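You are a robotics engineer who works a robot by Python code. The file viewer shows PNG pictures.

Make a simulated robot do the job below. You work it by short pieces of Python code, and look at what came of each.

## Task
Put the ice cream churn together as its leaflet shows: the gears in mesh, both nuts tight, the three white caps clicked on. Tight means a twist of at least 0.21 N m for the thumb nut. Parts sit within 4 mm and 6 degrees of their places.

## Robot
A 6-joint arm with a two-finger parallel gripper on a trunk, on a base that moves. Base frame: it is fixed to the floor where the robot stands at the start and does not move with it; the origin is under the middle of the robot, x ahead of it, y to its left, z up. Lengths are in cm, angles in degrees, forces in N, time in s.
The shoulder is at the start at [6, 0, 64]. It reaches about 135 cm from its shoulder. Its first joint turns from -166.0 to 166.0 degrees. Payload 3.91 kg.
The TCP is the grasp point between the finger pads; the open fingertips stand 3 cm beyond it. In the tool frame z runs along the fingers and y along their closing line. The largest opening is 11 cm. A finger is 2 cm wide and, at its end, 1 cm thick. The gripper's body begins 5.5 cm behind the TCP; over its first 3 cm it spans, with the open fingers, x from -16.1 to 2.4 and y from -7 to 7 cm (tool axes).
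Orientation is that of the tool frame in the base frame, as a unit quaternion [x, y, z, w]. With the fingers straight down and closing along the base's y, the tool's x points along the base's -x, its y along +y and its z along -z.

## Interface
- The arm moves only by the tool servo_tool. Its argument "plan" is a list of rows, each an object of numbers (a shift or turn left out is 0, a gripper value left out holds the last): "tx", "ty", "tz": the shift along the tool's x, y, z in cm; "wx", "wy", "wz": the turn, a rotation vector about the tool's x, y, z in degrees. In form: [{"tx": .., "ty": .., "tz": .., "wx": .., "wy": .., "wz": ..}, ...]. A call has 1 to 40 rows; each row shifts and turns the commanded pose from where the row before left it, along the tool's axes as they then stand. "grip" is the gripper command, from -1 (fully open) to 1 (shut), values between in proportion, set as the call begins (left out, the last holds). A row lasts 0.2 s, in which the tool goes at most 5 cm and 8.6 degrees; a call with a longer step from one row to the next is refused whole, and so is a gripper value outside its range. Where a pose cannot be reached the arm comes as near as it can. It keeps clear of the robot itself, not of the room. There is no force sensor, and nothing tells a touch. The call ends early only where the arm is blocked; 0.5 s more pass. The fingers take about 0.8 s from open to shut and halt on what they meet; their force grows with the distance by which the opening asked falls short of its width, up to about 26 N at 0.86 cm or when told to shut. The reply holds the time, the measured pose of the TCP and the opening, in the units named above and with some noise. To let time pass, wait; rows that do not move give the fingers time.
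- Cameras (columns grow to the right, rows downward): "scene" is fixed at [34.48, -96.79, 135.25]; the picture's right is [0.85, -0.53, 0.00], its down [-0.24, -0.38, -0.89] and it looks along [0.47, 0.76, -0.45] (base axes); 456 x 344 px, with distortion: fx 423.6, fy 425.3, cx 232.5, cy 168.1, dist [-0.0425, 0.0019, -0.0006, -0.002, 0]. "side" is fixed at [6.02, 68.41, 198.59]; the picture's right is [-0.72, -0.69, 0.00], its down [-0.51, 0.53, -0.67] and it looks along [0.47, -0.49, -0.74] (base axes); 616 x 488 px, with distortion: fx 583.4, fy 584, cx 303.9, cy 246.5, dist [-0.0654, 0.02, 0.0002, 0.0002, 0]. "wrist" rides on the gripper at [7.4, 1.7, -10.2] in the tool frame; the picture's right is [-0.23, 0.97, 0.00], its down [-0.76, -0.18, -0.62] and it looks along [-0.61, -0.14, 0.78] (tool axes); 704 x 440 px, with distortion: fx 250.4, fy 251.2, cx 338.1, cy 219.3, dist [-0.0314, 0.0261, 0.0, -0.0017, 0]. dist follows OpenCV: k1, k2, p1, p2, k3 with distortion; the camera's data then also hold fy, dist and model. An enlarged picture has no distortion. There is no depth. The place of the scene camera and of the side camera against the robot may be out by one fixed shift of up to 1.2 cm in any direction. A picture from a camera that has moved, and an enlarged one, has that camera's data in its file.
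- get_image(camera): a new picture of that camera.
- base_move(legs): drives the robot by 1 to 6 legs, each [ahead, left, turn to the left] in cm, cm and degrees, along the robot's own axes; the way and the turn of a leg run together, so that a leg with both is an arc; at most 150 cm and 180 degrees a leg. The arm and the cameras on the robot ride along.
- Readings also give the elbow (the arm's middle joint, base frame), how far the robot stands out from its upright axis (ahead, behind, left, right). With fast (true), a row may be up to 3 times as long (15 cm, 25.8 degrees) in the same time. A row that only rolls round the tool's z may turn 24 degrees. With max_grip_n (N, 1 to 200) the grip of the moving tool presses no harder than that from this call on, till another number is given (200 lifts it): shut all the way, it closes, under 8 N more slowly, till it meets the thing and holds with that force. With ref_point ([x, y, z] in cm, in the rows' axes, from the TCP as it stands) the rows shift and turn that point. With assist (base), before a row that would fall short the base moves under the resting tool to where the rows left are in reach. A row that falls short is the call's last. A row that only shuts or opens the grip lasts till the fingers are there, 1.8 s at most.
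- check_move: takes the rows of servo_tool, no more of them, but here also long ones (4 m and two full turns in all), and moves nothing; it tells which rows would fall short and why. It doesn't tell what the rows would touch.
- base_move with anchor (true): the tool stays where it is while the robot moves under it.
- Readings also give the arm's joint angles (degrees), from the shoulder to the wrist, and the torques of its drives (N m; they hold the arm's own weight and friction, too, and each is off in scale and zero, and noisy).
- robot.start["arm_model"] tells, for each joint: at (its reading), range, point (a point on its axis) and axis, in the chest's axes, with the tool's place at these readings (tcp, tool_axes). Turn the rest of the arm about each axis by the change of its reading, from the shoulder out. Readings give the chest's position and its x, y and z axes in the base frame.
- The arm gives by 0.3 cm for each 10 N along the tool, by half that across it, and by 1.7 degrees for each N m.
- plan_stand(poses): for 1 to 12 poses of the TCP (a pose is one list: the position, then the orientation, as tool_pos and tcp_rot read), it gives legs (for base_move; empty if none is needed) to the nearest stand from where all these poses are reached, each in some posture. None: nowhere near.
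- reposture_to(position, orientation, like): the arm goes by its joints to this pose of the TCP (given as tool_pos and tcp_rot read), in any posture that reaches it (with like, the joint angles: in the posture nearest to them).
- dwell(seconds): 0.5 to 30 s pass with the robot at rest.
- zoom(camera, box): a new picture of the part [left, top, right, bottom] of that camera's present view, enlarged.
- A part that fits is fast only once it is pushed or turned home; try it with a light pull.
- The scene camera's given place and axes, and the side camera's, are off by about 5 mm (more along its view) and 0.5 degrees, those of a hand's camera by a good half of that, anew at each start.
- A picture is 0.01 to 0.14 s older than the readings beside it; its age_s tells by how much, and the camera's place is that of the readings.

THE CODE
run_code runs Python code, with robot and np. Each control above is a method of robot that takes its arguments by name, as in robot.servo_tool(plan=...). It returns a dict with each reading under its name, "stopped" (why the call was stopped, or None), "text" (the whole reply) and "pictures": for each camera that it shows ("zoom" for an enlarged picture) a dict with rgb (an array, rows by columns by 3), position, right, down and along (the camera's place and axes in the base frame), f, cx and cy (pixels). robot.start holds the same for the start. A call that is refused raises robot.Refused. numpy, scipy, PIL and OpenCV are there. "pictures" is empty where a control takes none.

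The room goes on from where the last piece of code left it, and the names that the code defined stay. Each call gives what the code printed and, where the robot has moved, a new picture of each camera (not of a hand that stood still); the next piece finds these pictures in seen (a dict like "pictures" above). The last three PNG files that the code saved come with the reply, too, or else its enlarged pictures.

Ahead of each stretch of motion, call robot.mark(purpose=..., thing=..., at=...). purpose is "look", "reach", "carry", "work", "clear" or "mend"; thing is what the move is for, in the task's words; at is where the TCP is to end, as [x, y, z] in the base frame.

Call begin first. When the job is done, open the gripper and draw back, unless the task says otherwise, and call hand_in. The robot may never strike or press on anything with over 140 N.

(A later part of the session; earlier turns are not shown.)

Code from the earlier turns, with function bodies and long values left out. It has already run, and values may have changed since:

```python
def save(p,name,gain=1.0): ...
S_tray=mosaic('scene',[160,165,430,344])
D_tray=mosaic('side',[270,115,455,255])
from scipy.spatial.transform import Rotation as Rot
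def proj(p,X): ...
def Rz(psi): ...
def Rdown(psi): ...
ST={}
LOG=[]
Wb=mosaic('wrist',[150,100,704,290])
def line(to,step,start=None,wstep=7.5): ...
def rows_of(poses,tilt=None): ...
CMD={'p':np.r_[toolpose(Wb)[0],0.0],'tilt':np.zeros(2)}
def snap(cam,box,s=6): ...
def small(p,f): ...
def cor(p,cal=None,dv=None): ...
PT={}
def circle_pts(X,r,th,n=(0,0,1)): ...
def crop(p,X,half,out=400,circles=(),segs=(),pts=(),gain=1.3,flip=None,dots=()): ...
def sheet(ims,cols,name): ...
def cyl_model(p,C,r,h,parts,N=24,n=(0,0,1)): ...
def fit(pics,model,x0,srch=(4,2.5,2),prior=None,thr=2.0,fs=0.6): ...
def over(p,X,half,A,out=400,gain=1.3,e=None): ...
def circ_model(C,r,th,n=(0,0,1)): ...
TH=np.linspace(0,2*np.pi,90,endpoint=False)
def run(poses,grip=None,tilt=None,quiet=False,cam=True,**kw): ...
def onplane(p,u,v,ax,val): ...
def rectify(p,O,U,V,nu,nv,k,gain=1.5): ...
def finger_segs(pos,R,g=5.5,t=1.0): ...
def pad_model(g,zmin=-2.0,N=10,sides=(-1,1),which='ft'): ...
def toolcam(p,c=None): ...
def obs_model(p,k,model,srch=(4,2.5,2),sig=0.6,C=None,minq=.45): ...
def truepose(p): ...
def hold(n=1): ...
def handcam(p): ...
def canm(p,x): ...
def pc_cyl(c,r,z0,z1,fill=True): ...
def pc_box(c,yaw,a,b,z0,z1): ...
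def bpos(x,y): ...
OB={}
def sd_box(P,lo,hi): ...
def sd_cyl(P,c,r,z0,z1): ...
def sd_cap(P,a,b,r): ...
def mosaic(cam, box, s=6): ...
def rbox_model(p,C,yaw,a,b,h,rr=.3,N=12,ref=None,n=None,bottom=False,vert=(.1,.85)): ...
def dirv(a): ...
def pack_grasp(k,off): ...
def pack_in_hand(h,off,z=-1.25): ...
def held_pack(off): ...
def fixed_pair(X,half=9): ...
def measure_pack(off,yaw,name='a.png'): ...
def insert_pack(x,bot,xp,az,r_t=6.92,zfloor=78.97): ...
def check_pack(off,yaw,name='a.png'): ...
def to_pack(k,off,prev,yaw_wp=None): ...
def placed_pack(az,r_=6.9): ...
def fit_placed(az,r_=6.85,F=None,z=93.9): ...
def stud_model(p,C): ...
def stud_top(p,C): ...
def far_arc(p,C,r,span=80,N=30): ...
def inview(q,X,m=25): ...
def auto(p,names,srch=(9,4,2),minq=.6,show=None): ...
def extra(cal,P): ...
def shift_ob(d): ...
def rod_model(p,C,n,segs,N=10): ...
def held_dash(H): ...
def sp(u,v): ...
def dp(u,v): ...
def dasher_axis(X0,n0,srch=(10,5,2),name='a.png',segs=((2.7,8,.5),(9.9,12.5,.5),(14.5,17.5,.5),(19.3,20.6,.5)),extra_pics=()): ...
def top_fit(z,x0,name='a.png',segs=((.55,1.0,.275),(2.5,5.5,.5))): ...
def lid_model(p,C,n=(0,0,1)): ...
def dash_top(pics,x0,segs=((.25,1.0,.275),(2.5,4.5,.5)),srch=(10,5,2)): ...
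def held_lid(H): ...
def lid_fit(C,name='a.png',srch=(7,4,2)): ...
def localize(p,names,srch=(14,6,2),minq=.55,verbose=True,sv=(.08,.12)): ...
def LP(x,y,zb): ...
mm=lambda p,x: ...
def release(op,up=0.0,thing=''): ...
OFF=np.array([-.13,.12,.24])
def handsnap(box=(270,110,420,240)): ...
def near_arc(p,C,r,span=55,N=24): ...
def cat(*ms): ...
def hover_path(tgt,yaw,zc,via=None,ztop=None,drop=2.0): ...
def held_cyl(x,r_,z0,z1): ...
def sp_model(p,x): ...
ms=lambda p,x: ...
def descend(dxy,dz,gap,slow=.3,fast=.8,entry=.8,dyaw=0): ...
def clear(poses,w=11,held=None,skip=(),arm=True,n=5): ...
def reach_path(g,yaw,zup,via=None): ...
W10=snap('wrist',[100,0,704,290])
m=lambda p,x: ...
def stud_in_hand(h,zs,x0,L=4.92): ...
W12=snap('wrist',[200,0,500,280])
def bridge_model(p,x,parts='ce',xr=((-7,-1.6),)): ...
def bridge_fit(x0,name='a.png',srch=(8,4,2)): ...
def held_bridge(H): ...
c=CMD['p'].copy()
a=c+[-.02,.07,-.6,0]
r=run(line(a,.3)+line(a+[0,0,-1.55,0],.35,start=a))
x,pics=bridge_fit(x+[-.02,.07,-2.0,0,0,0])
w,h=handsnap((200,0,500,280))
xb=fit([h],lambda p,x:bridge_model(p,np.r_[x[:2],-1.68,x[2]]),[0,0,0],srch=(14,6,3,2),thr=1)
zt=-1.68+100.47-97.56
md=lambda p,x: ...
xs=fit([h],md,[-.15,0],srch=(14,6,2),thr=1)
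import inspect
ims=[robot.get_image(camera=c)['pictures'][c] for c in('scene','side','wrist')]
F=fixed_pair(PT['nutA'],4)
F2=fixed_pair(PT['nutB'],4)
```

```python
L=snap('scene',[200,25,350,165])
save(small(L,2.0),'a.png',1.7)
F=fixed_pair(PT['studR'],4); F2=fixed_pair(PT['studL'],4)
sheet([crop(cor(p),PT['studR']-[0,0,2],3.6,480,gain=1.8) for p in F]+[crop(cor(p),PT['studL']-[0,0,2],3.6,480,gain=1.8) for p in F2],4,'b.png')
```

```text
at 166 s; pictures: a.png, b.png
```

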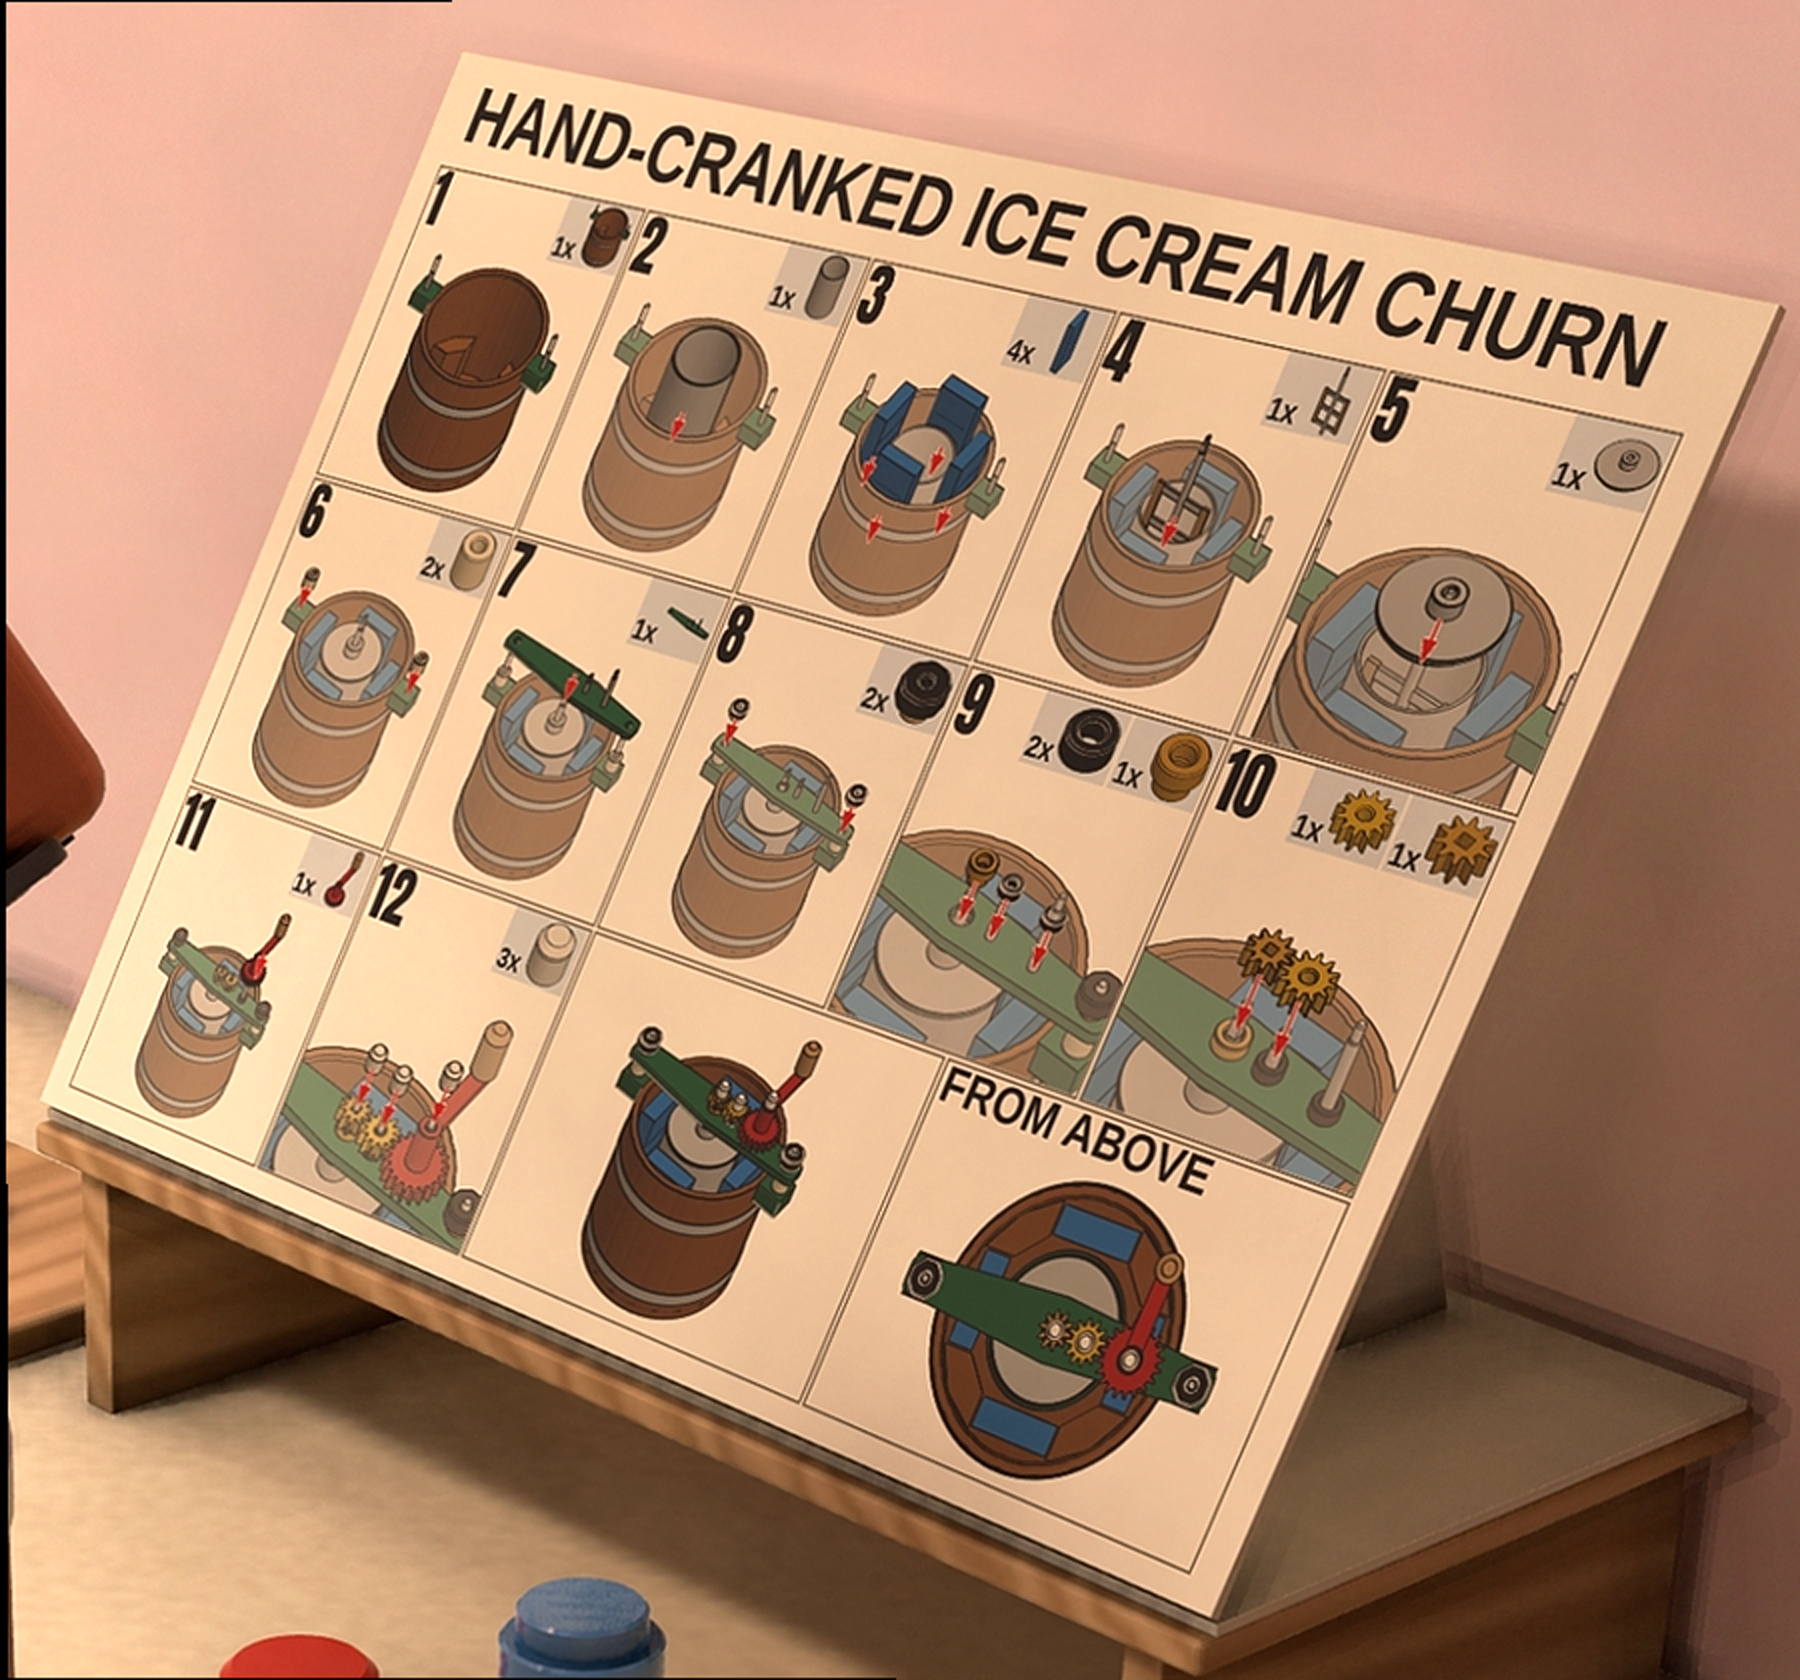

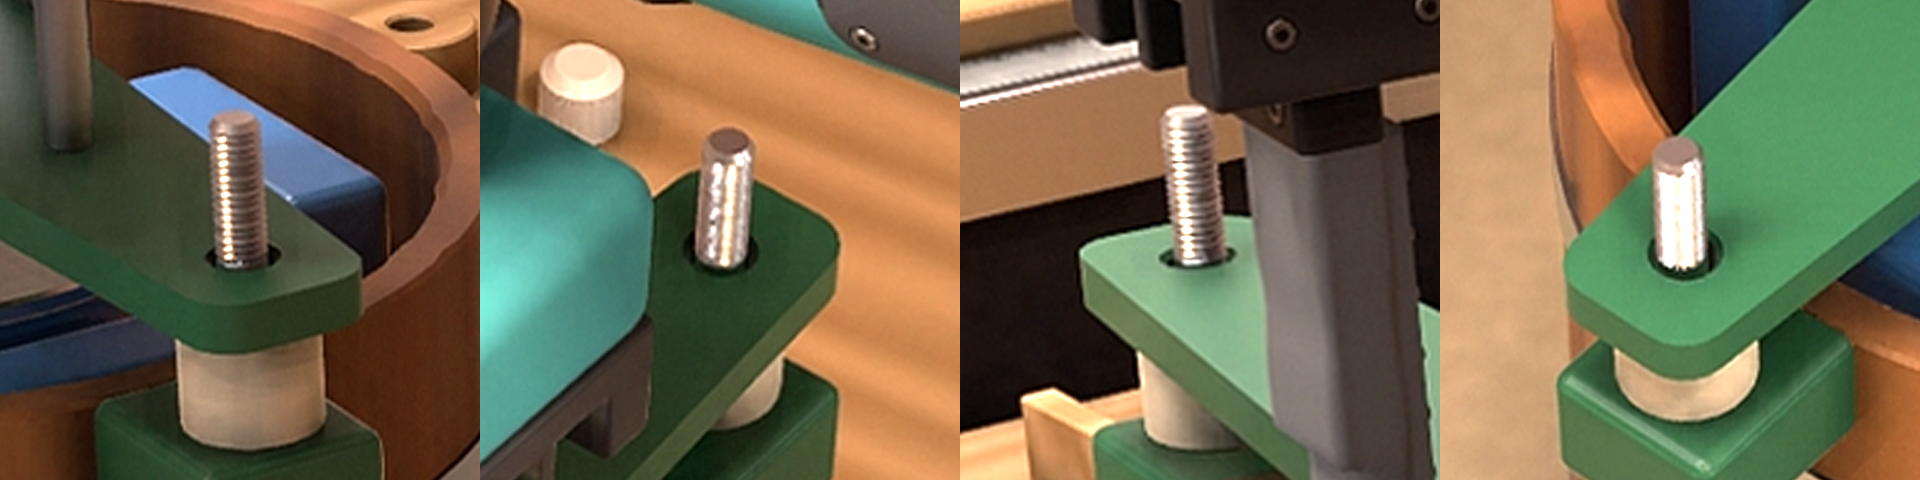

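```python
from scipy.spatial import ConvexHull
def nut_verts(x,a=1.4,h=1.2,c=.12,n=None):
    V=[]
    for ap,z in((a-c,0),(a,-c),(a,-h+c),(a-c,-h)):
        th=np.radians(x[3]+22.5+45*np.arange(8)); R=ap/np.cos(np.pi/8); V.append(np.c_[R*np.cos(th),R*np.sin(th),np.full(8,z)])
    V=np.vstack(V)
    if n is not None: V=Rot.from_rotvec([-n[1],n[0],0]).apply(V)
    return V+x[:3]
def nut_model_for(x0,keep=None,hole=True,**kw0):
    cache={}
    def m(p,x,**kw):
        k=id(p); kw={**kw0,**kw}
        if k not in cache:
            V=nut_verts(x0,**kw0); uv=proj(p,V); H=ConvexHull(uv).vertices; E=[(H[i],H[(i+1)%len(H)]) for i in range(len(H))]
            S=[]
            for i,j in E:
                if i>=24 and j>=24 and keep is None: continue
                L=np.linalg.norm(V[i]-V[j])
                if L<.5: continue
                for t in np.linspace(.15,.85,6):
                    if keep is None or keep(V[i]+(V[j]-V[i])*t,i,j): S.append((i,j,t))
            cache[k]=np.array(S)
        S=cache[k]; V=nut_verts(x,**kw); i,j,t=S[:,0].astype(int),S[:,1].astype(int),S[:,2:3]
        A=V[i]+(V[j]-V[i])*t; return A,A+(V[j]-V[i])*1e-3,A-(x[:3]-[0,0,.6])
    return m
NUT={}
ims=[]
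for k,y0 in(('nutA',9.5),('nutB',24.5)):
    sc=cor(fixed_pair(PT[k],4)[0]); pics=[sc]+[cor(w) for w in(W10,W12) if inview(cor(w),PT[k])]
    for p in pics:
        x0=np.r_[PT[k][:2],80.85,y0]; m=nut_model_for(x0)
        x=fit([p],lambda p,y:m(p,np.r_[y[:2],80.85,y[2]],a=y[3]),np.r_[x0[:2],y0,1.4],srch=(8,4,2))
        print(k,p['cam'],x,fit.q); ims.append(over(p,np.r_[x[:2],80.3],2.4,m(p,np.r_[x[:2],80.85,x[2]],a=x[3])[0],480,2.0))
sheet(ims,3,'a.png')
T=np.array([l['joint torques'] for l in LOG]); Q=np.array([l['joint angles'] for l in LOG])
for i in range(max(1,len(T)-45),len(T)): print(i,round(LOG[i]['time'],1),'q6 %.1f dq %.1f'%(Q[i,6],Q[i,6]-Q[i-1,6]),T[i,4:],LOG[i]['width'])
```

```text
nutA scene [ 99.22 -38.46   6.06   1.4 ] (0.15, 0.85)
nutA wrist [ 99.21 -38.55   8.62   1.42] (0.43, 0.57)
nutA wrist [ 99.15 -38.52  11.1    1.44] (0.37, 0.33)
nutB scene [ 99.69 -46.74  27.07   1.38] (0.28, 0.79)
nutB wrist [ 99.64 -46.8   20.71   1.38] (0.18, 0.18)
19 51.4 q6 1.3 dq -0.1 [ 0.14 -0.08 -0.01] 7.67
20 57.1 q6 34.2 dq 32.9 [ 0.   -0.13 -0.02] 7.67
21 58.1 q6 34.0 dq -0.2 [ 0.   -0.54  0.05] 6.79
22 63.4 q6 83.9 dq 49.9 [-0.07 -0.15  0.11] 6.79
23 66.6 q6 84.0 dq 0.1 [-0.04 -0.29 -0.02] 6.79
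24 67.3 q6 84.2 dq 0.2 [-0.01 -0.17 -0.04] 7.67
25 73.0 q6 29.9 dq -54.3 [-0.06 -0.34 -0.03] 7.67
26 74.0 q6 29.5 dq -0.4 [ 0.02 -0.17  0.04] 6.76
27 78.5 q6 -81.2 dq -110.7 [ 0.32 -0.04  0.01] 6.76
28 82.2 q6 -80.9 dq 0.3 [ 0.26 -0.09 -0.01] 6.76
29 82.8 q6 -80.7 dq 0.2 [ 0.25  0.05 -0.05] 7.65
30 87.1 q6 -34.6 dq 46.1 [ 0.24 -0.27 -0.02] 7.65
31 88.1 q6 -34.6 dq 0.0 [0.07 0.27 0.11] 0.94
32 92.0 q6 -51.4 dq -16.8 [ 0.13  0.   -0.03] 0.49
33 93.3 q6 -48.7 dq 2.7 [ 0.24 -0.22  0.12] 0.49
34 95.9 q6 -40.6 dq 8.1 [ 0.25 -0.1   0.02] 0.49
35 99.5 q6 -50.8 dq -10.2 [-0.04  0.16 -0.03] 0.49
36 102.2 q6 -57.3 dq -6.5 [ 0.13 -0.1   0.04] 0.49
37 103.8 q6 -62.3 dq -5.0 [ 0.07 -0.05 -0.01] 0.49
38 104.3 q6 -62.3 dq 0.0 [ 0.09 -0.07 -0.04] 0.49
39 105.1 q6 -62.5 dq -0.2 [0.12 0.1  0.1 ] 4.98
40 109.2 q6 6.7 dq 69.2 [ 0.06 -0.24 -0.01] 4.98
41 110.0 q6 6.7 dq 0.0 [ 0.02 -0.4   0.01] 2.55
42 114.3 q6 -10.0 dq -16.7 [ 0.05 -0.28  0.04] 2.54
43 116.7 q6 -10.1 dq -0.1 [ 0.11 -0.35  0.03] 2.54
44 119.4 q6 -9.9 dq 0.2 [ 0.15 -0.34  0.07] 2.54
45 120.9 q6 -10.0 dq -0.1 [-0.06 -0.81 -0.08] 2.54
46 121.5 q6 -10.0 dq 0.0 [ 0.13 -0.03 -0.06] 2.54
47 122.1 q6 -10.0 dq 0.0 [ 0.1  -0.23  0.04] 4.18
48 126.6 q6 -18.7 dq -8.7 [ 0.14 -0.3   0.03] 4.18
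49 127.2 q6 -18.7 dq 0.0 [ 0.2  -0.34 -0.01] 2.07
50 130.5 q6 -9.7 dq 9.0 [ 0.13 -0.29  0.03] 1.96
51 133.4 q6 -9.7 dq 0.0 [ 0.03 -0.31 -0.03] 1.96
52 133.9 q6 -9.7 dq 0.0 [ 0.18 -0.17  0.08] 3.98
53 138.2 q6 -13.4 dq -3.7 [ 0.09 -0.28  0.03] 3.98
54 138.8 q6 -13.0 dq 0.4 [ 0.25 -0.38  0.03] 2.07
55 144.7 q6 29.5 dq 42.5 [-0.07 -0.34 -0.04] 2.07
56 147.9 q6 29.5 dq 0.0 [-0.06 -0.3   0.1 ] 2.07
57 148.7 q6 29.0 dq -0.5 [-0.06 -0.07 -0.01] 5.95
58 154.5 q6 62.0 dq 33.0 [-0.01 -0.07  0.14] 5.95
59 155.5 q6 62.1 dq 0.1 [ 0.01 -0.36 -0.08] 4.76
60 157.2 q6 61.4 dq -0.7 [-0.09 -0.12  0.09] 4.76
61 162.6 q6 91.2 dq 29.8 [-0.18 -0.14 -0.04] 4.76
62 164.3 q6 91.1 dq -0.1 [ 0.   -0.16 -0.09] 4.76
63 166.2 q6 91.1 dq 0.0 [ 0.19 -0.23  0.04] 4.76
at 166 s; pictures: a.png
```

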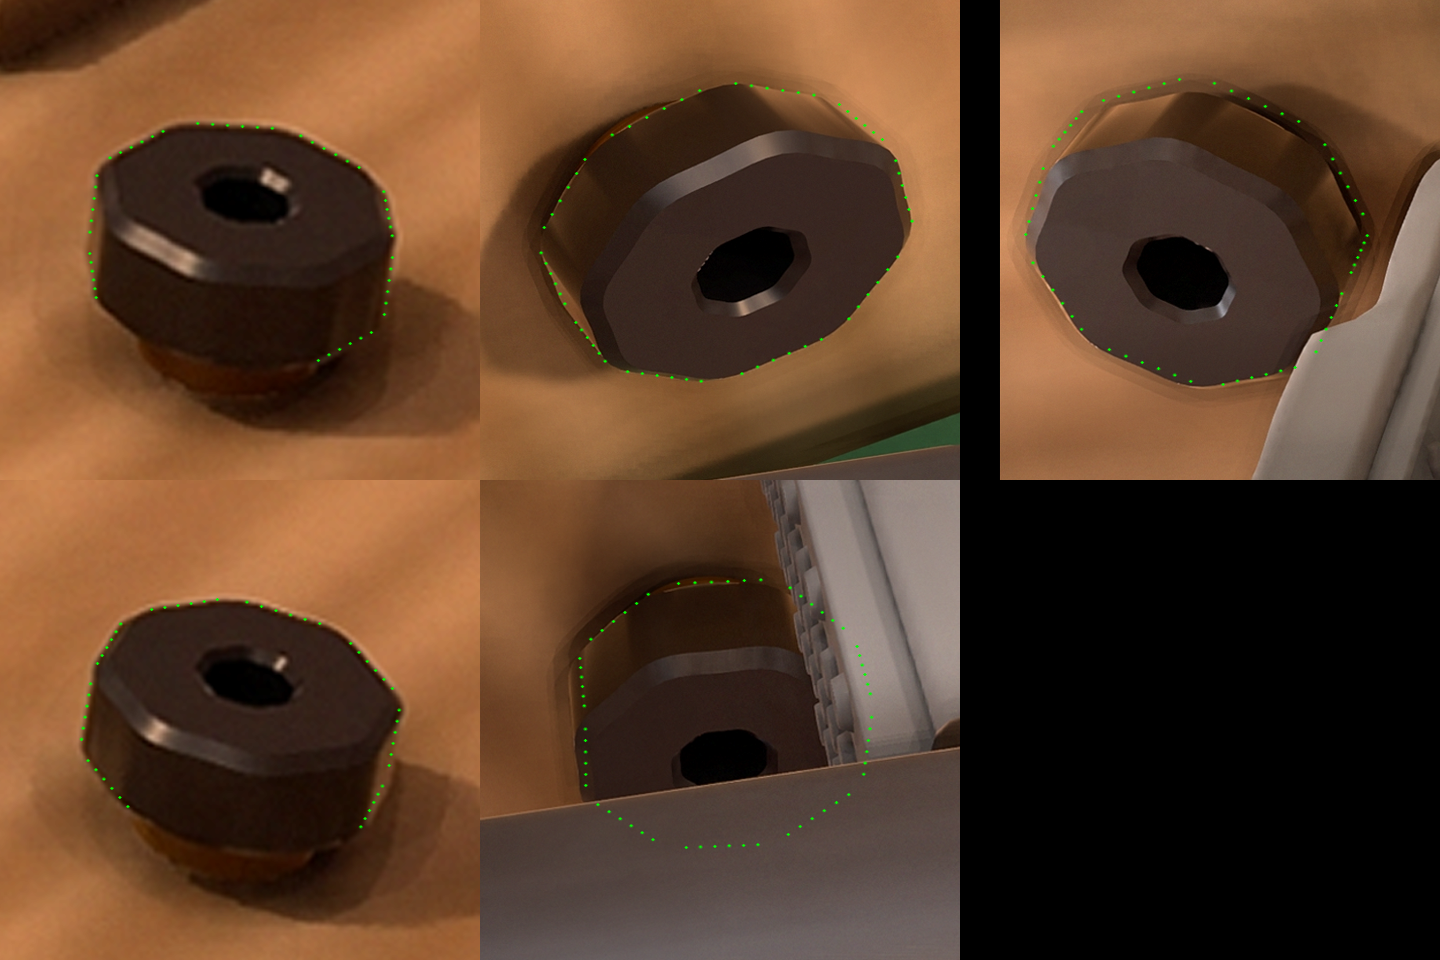

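```python
BR=np.array([70.59,-5.04,97.56,-86.17]); ub=dirv(BR[3])
PT['pinS']=np.r_[BR[:2]+2.75*ub,100.35]; PT['pinL']=np.r_[BR[:2]+6.75*ub,103.35]; PT['dash']=np.array([70.57,-4.93,100.47])
for k in('p1','p2','p3','p4','lid','dash','spA','spB','can'): print(k,OB[k].mean(0).round(1),OB[k][:,2].max())
for k in('spA','spB'): OB.pop(k)
OB['bridge']=pc_box(BR[:2],BR[3],13.8,2.0,96.76,97.56); OB['pinS']=pc_cyl(PT['pinS'],.4,97.5,100.35); OB['pinL']=pc_cyl(PT['pinL'],.4,97.5,103.35); OB['dash']=pc_cyl(PT['dash'],.45,97.5,100.47)
PT['nutA']=np.array([99.19,-38.49,80.85]); PT['nutB']=np.array([99.67,-46.76,80.85])
OFFF=np.array([-.2,0,.18])
c0=CMD['p'].copy()
g=np.r_[PT['nutA'][:2],82.6]-OFFF
ps=reach_path(g,8,108.5,via=[(82,-20,107,-50,8)])
print(clear(ps,w=6.0,skip=('nutA','bridge')))
CMD['p']=np.r_[g,8]
tg=PT['studR'][:2]-OFF[:2]
ps2=hover_path(tg,157,103.6,via=[(88,-30,106,80,7)])
print(clear(ps2,w=2.8,skip=('nutA',)))
CMD['p']=c0
r=robot.get_image(camera='wrist'); print([k for k in r]); print(r['joint torques'],r['time'])
```

```text
p1 [77.5 -4.6 89.6] 94.06
p2 [63.7 -5.4 89.6] 94.06
p3 [ 71.  -11.9  89.6] 94.06
p4 [70.2  1.9 89.5] 94.0
lid [70.6 -4.9 94.4] 95.75
dash [70.6 -4.9 97.8] 100.5
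spA [ 71.4 -17.2  96. ] 96.75
spB [69.8  7.2 96. ] 96.75
can [70.6 -5.  89.7] 94.36
rows 23 clear: [('finger', 'lid', 1.67, 0.0), ('finger', 'pinL', 1.72, 8.0), ('finger', 'can', 1.86, 0.0), ('body', 'pinL', 2.08, 0.0), ('finger', 'nutB', 2.26, 23.0)] | body/arm [('body', 'pinL', 2.1), ('body', 'dash', 4.1), ('body', 'pinS', 4.2)]
2.078519096759638
rows 27 clear: [('finger', 'studR', 1.39, 27.0), ('finger', 'pinL', 2.02, 27.0), ('finger', 'bridge', 3.24, 27.0), ('finger', 'nutB', 3.81, 0.0), ('body', 'leaflet', 4.52, 7.0)] | body/arm [('body', 'leaflet', 4.5), ('body', 'pinL', 5.9), ('body', 'nutB', 7.2)]
4.522230948445647
['stopped', 'text', 'taken', 'pictures']
Traceback (most recent call last):
  File "code86", line 17, in <module>
    r=robot.get_image(camera='wrist'); print([k for k in r]); print(r['joint torques'],r['time'])
                                                                    ~^^^^^^^^^^^^^^^^^
KeyError: 'joint torques'
at 166 s; pictures: none, as the robot has not moved
```

```python
release(5.8,0,'the bridge')
robot.mark(purpose='reach',thing='thumb nut',at=list(g))
ps=reach_path(g,8,108.5,via=[(82,-20,107,-50,8)])
run(ps)
w,h=handsnap()
x0=np.array([0,0,-1.75,0.]); m=nut_model_for(x0)
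x=fit([h],m,x0,srch=(14,6,2)); print('nut in hand',x,fit.q)
sheet([over(h,x[:3]-[0,0,.5],3.5,m(h,x)[0],800,1.8)],1,'a.png')
```

```text
t 172.0 cmd [ 99.39 -38.49  82.42   8.  ] read-cmd [-0.07 -0.01  0.18] cam-cmd [-0.12 -0.05  0.15] rot [ 0.27 -0.19 -0.07] w 5.76 tau [  0.05 -51.28 -24.37   0.19  -0.24  -0.02] 
nut in hand [-0.1   0.05 -1.72  0.52] (0.41, 0.43)
at 172 s; pictures: scene, wrist, side, a.png
```

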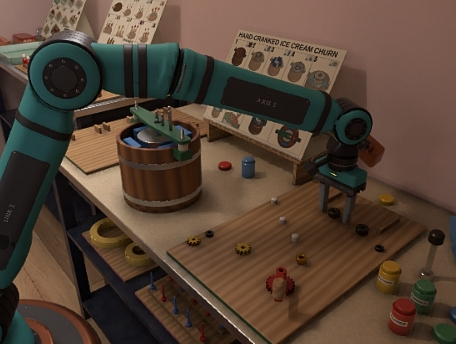

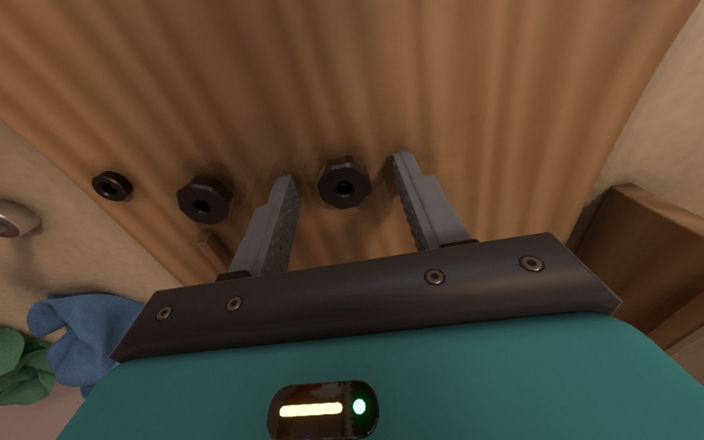

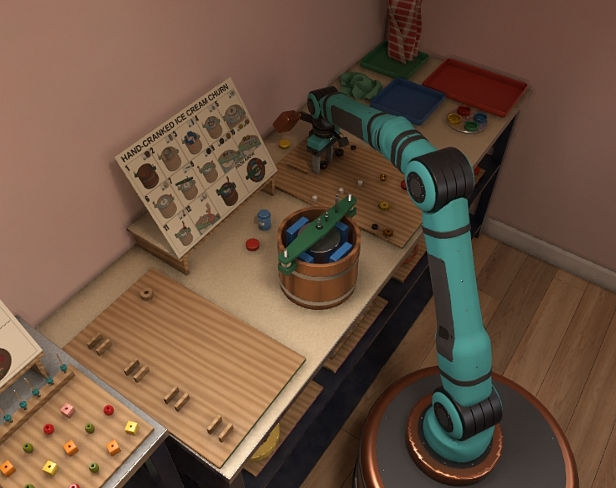

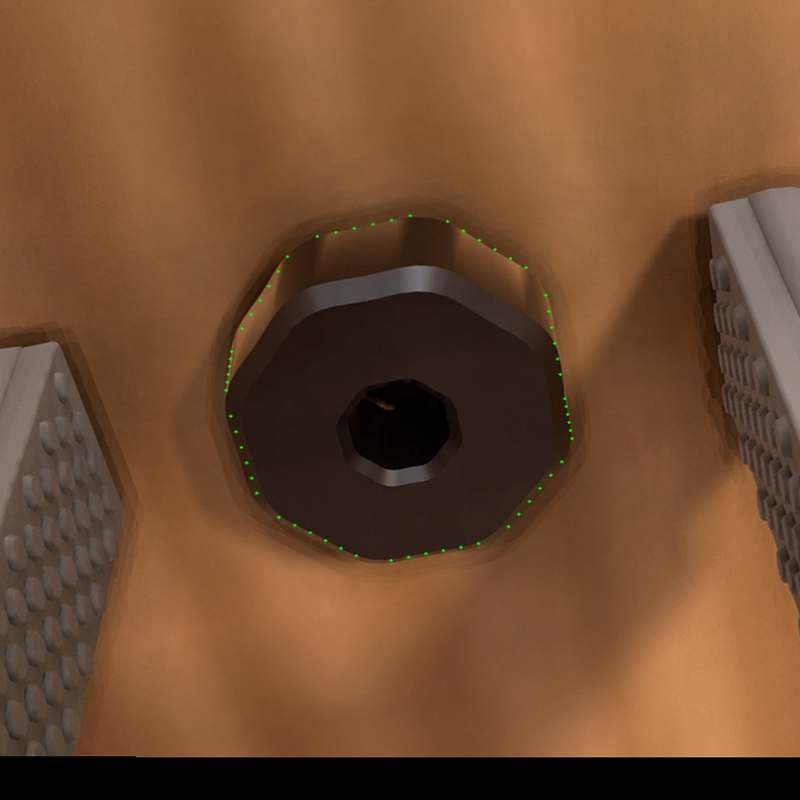

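```python
def lobe_pts(x,th,dr,dz,R0=1.44,A=.045):
    r=R0+dr-A*np.cos(8*(th-np.radians(x[3]))); return x[:3]+np.c_[r*np.cos(th),r*np.sin(th),np.full(len(th),dz)]
def nut_top(p,x,R0=1.44,A=.045,c=.12,rh=.5,span=55,parts='fnh'):
    v=np.array(p['position'])-x[:3]; a0=np.round(np.arctan2(v[1],v[0]),1); ms=[]
    def arc(th,dr,dz): P=lobe_pts(x,th,dr,dz,R0,A); ms.append((P,lobe_pts(x,th+1e-3,dr,dz,R0,A),(P-x[:3])*[1,1,0]))
    s=np.radians(np.linspace(-span,span,36))
    if 'f' in parts: arc(a0+np.pi+s,-c,0)
    if 'n' in parts: arc(a0+s,-c,0)
    if 'm' in parts: arc(a0+s,0,-c)
    if 'h' in parts: ms.append(circ_model(x[:3],rh,a0+np.pi+np.radians(np.linspace(-70,70,20))))
    return cat(*ms)
mm=lambda p,y:nut_top(p,y[:4],y[4],y[5],y[6],y[7],60,'fnmh')
y=fit([h],mm,np.r_[x,1.44,.045,.12,.5],srch=(5,3,2),thr=1.0,prior=lambda y:np.array([(y[2]+1.75)/.01])); print(y,fit.q)
sheet([over(h,y[:3]-[0,0,.3],2.0,mm(h,y)[0],900,2.4)],1,'a.png')
print(localize(w,['wB']))
F=fixed_pair(np.r_[PT['nutA'][:2],81],5); sheet([crop(cor(p),np.r_[PT['nutA'][:2],81],5,800,gain=2.0) for p in F],2,'b.png')
```

```text
[-0.05  0.03 -1.75 -0.47  1.47  0.03  0.15  0.53] (0.16, 0.8)
loc [] res None pos-cmd [-0.12 -0.05  0.15] rot [ 0.17 -0.24 -0.07]
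(array([ 99.27, -38.54,  82.57]), Rotation.from_matrix(array([[-0.99, -0.14,  0.  ],
                            [-0.14,  0.99,  0.  ],
                            [-0.  ,  0.  , -1.  ]])))
at 172 s; pictures: a.png, b.png
```

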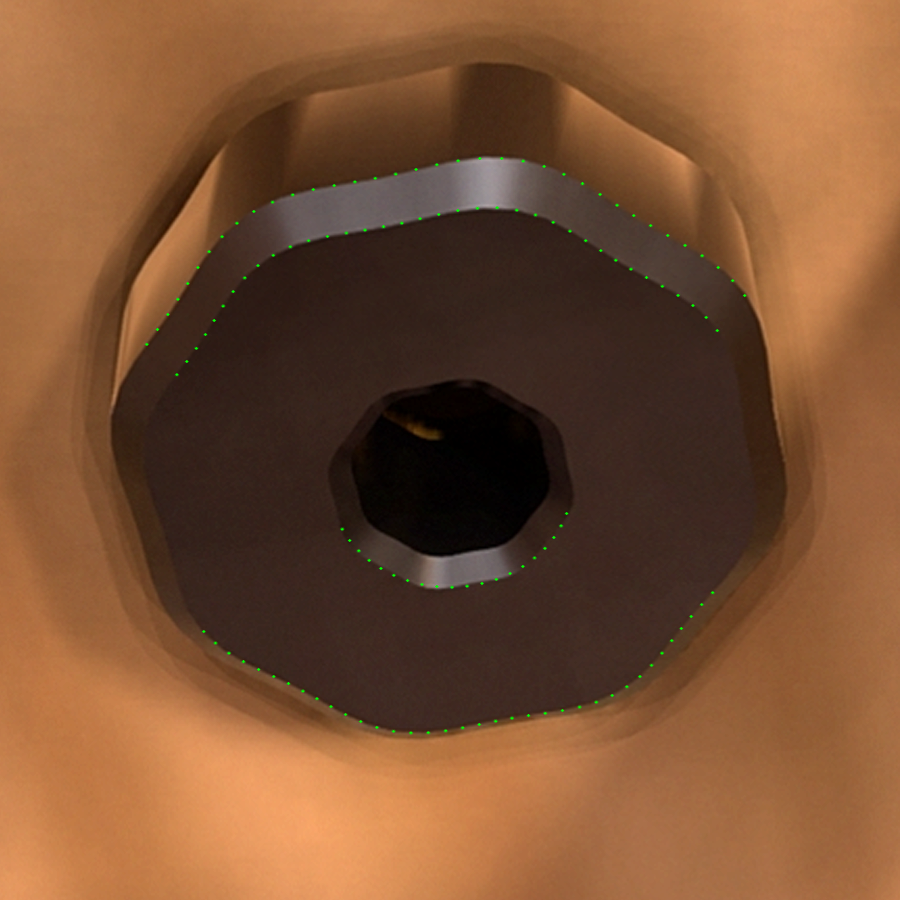

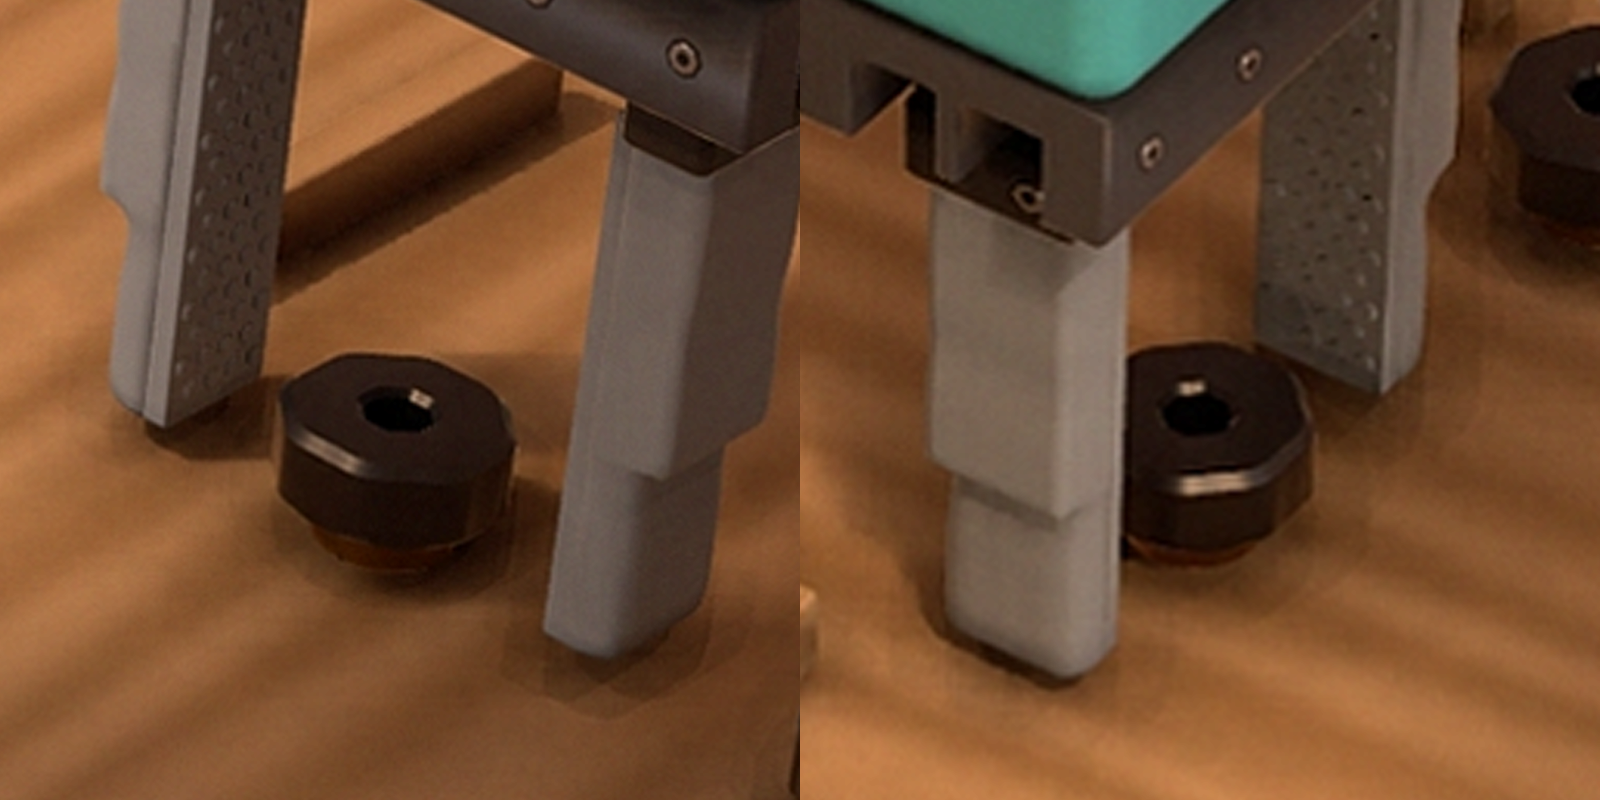

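```python
NM=lambda p,x,parts='fnmh',span=50:nut_top(p,x,1.47,.03,.15,.53,span,parts)
run(hold(),grip=0)
w,h=handsnap(); xn=fit([h],NM,y[:4],srch=(8,4,2),thr=1.0,prior=lambda y:np.array([(y[2]+1.75)/.03])); print('nut in hand',xn,fit.q)
tg=PT['studR'][:2]-OFF[:2]-Rz(157).apply([xn[0],xn[1],0])[:2]
robot.mark(purpose='carry',thing='thumb nut',at=[tg[0],tg[1],102.0])
ps=hover_path(tg,157,103.65,via=[(88,-30,106,80,7)])
run(ps,tilt=[0,0])
w,h=handsnap(); xn2=fit([h],NM,xn,srch=(8,4,2),thr=1.0,prior=lambda y:np.array([(y[2]+1.75)/.05])); print('nut in hand',xn2,fit.q, ST['q'])
F=fixed_pair(PT['studR'],4)
sheet([over(h,xn2[:3]-[0,0,2],3.0,NM(h,xn2)[0],640,2.0)]+[crop(cor(p),PT['studR'],4,640,gain=1.8) for p in F],3,'a.png')
```

```text
t 173.3 cmd [ 99.39 -38.49  82.42   8.  ] read-cmd [-0.11 -0.03  0.14] cam-cmd [-0.16 -0.08  0.11] rot [ 0.38 -0.09 -0.07] w 2.82 tau [ -0.92 -50.37 -24.69   0.13  -0.15   0.03] 
nut in hand [ 0.02 -0.02 -1.71 -0.4 ] (0.2, 0.84)
t 179.5 cmd [ 71.53 -17.31 103.65 157.  ] read-cmd [-0.2   0.11  0.46] cam-cmd [-0.3   0.12  0.14] rot [ 0.06 -0.04 -0.08] w 2.82 tau [  0.04 -15.5  -24.97   0.06   0.28   0.02] 
nut in hand [ 0.01 -0.02 -1.7  -0.31] (0.3, 0.7) [9.8, -10.4, 0.0, 103.6, 0.2, 86.5, -166.6]
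at 179 s; pictures: scene, wrist, side, a.png
```

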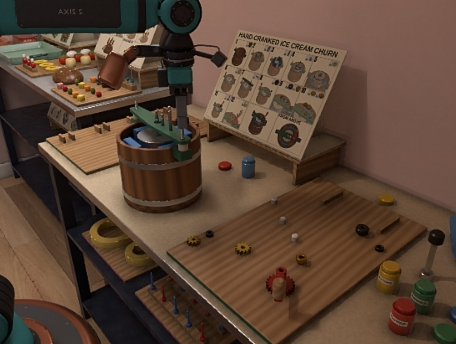

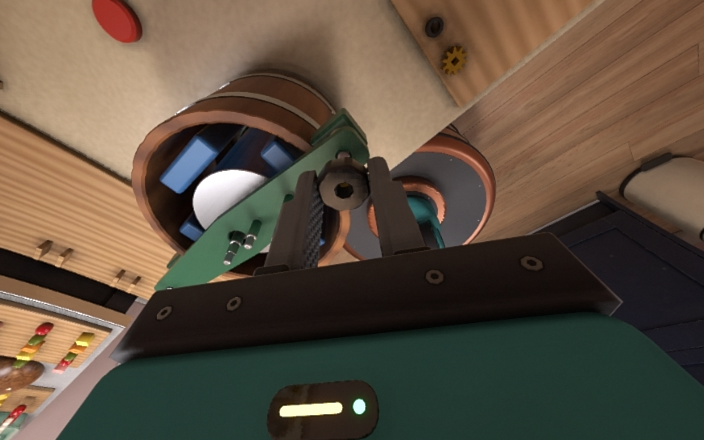

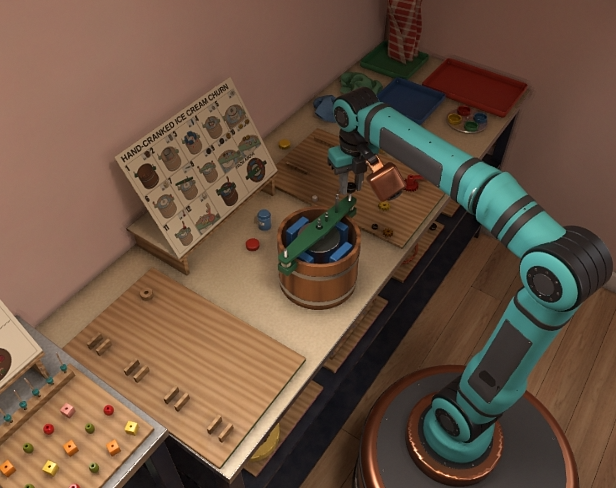

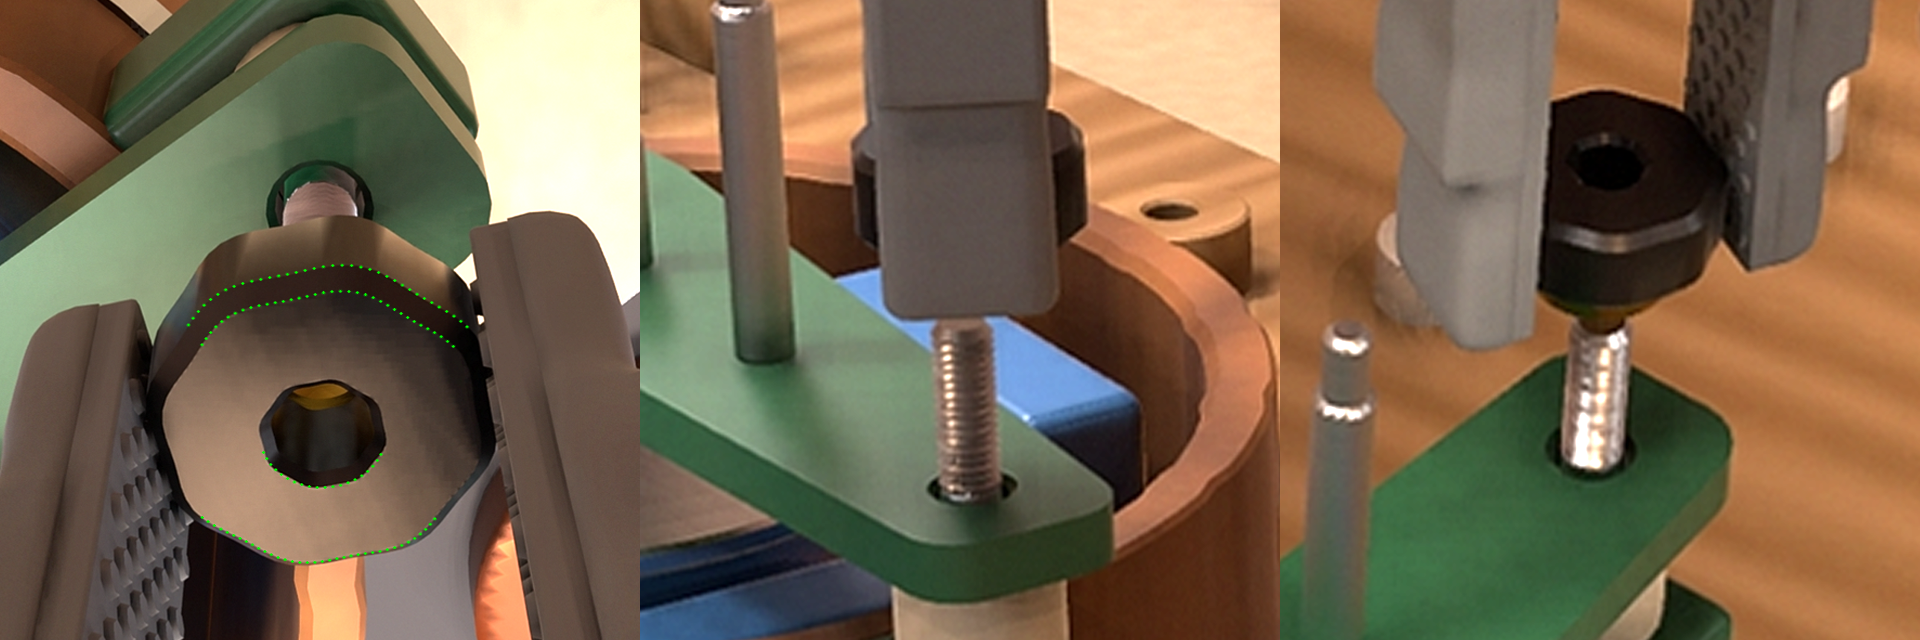

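```python
pics=[cor(p) for p in F]
def nut_fixed(pics,x0,hide=None):
    """nut top hole in the side picture and the knob's flanks in the scene picture"""
    def m(p,x):
        v=np.array(p['position'])-x[:3]; a0=np.round(np.arctan2(v[1],v[0]),1)
        ms=[]
        for sg in(-1,1):
            th=a0+sg*np.pi/2+np.radians(np.linspace(-25,25,51)); P=lobe_pts(x,th,0,-.6,1.47,.03); t=np.array([-np.sin(a0),np.cos(a0),0])*sg
            q=P[np.argmax(P@t)]; Q=q+np.outer(np.linspace(-.4,.4,10),[0,0,1]); ms.append((Q,Q+[0,0,1e-3],np.tile(t,(10,1))))
        return cat(*ms) if p['cam']=='scene' else nut_top(p,x,1.47,.03,.15,.53,35,'fnmh')
    x=fit(pics,m,x0,srch=(8,4,2),thr=1.0,prior=lambda y:np.array([(y[3]-x0[3])/.3])); return x,m
x,m=nut_fixed(pics,np.r_[71.35,-17.2,102.2,157-.3]); print('nut',x,fit.q)
sm=lambda p,s:rod_model(p,np.r_[s,99.8],[0,0],[(.6,2.0,.39)],14)
s=fit(pics,sm,PT['studR'][:2],srch=(5,3,2),thr=1.0); print('stud',s,fit.q)
ims=[over(p,PT['studR']+[0,0,.7],3,np.vstack([m(p,x)[0],sm(p,s)[0]]),640,2.0) for p in pics]
# wrist: stud and bridge hole in the hand frame
zb=97.56-(x[2]-xn2[2])
hm=lambda p,u:near_arc(p,np.r_[u,zb],.60,85,30)
u=fit([h],hm,[0,0],srch=(10,5,2),thr=1.0); print('bridge hole in hand',u,fit.q,zb)
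sm2=lambda p,u:rod_model(p,np.r_[u,zb+2.24],[0,0],[(1.75,2.3,.39)],10)
u2=fit([h],sm2,u,srch=(6,3,2),thr=1.0,prior=lambda y:np.array([(y[0]-u[0])/.05])); print('stud in hand',u2,fit.q)
ims.append(over(h,np.r_[0,0,zb],1.5,np.vstack([hm(h,u)[0],sm2(h,u2)[0]]),640,1.5))
sheet(ims,3,'a.png')
print('nut->stud base',s-x[:2],' hand->',Rz(157).apply(np.r_[u2-xn2[:2],0])[:2])
```

```text
nut [ 71.56 -17.28 102.26 156.64] (0.19, 0.78)
stud [ 71.39 -17.17] (0.13, 0.77)
bridge hole in hand [ 0.1  -0.08] (0.88, 0.17) -6.3975586629389625
stud in hand [ 0.09 -0.02] (0.31, 0.6)
nut->stud base [-0.17  0.11]  hand-> [-0.08  0.03]
at 179 s; pictures: a.png
```

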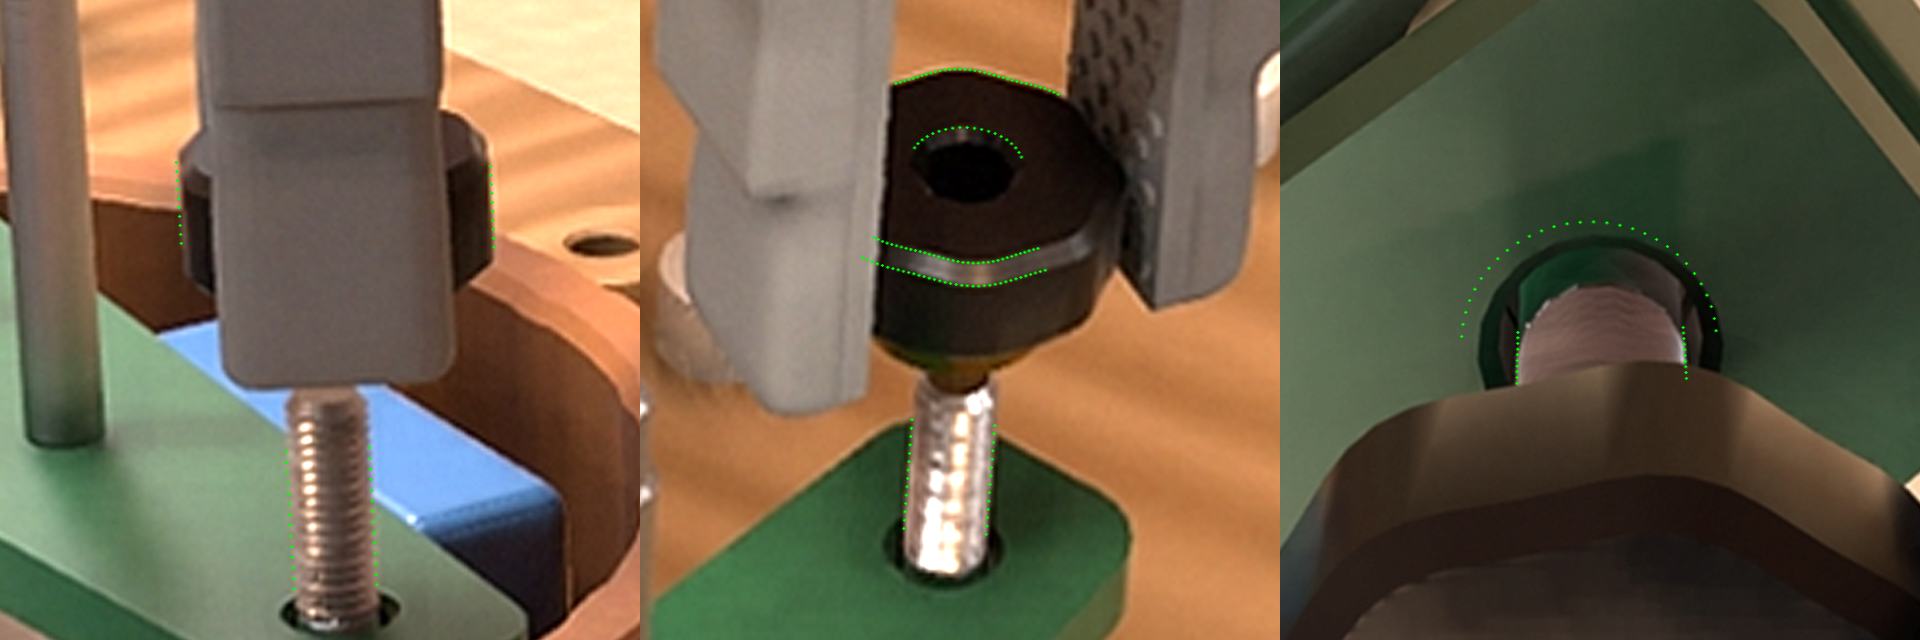

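```python
def nutlook(stud,name='a.png',ztop=None,half=3):
    F=fixed_pair(PT[stud],4); pics=[cor(p) for p in F]; w,h=handsnap()
    xn=fit([h],NM,ST.get('xn',np.array([0,0,-1.7,0])),srch=(8,4,2),thr=1.0); q=fit.q
    print('nut in hand',xn,q)
    sheet([over(h,xn[:3]-[0,0,1],3.0,NM(h,xn)[0],640,2.0)]+[crop(p,PT[stud]-[0,0,.5],half,640,gain=2.0) for p in pics],3,name)
    return xn,pics,h
ST['xn']=xn2
run(descend((-.16,.09),-1.15,.66,slow=.25))
xn3,pics,h=nutlook('studR')
x,m=nut_fixed(pics,np.r_[71.4,-17.17,101.15,157-.3]); print('nut',x,fit.q)
```

```text
t 180.7 cmd [ 71.37 -17.22 102.5  157.  ] read-cmd [-0.08  0.19  0.36] cam-cmd [-0.19  0.18  0.29] rot [ 0.18 -0.07 -0.23] w 2.82 tau [ -0.86 -14.86 -24.65   0.06   0.12   0.03] 
nut in hand [ 0.01 -0.02 -1.7  -0.28] (0.3, 0.74)
nut [ 71.38 -17.13 101.22 156.65] (0.16, 0.77)
at 181 s; pictures: scene, wrist, side, a.png
```

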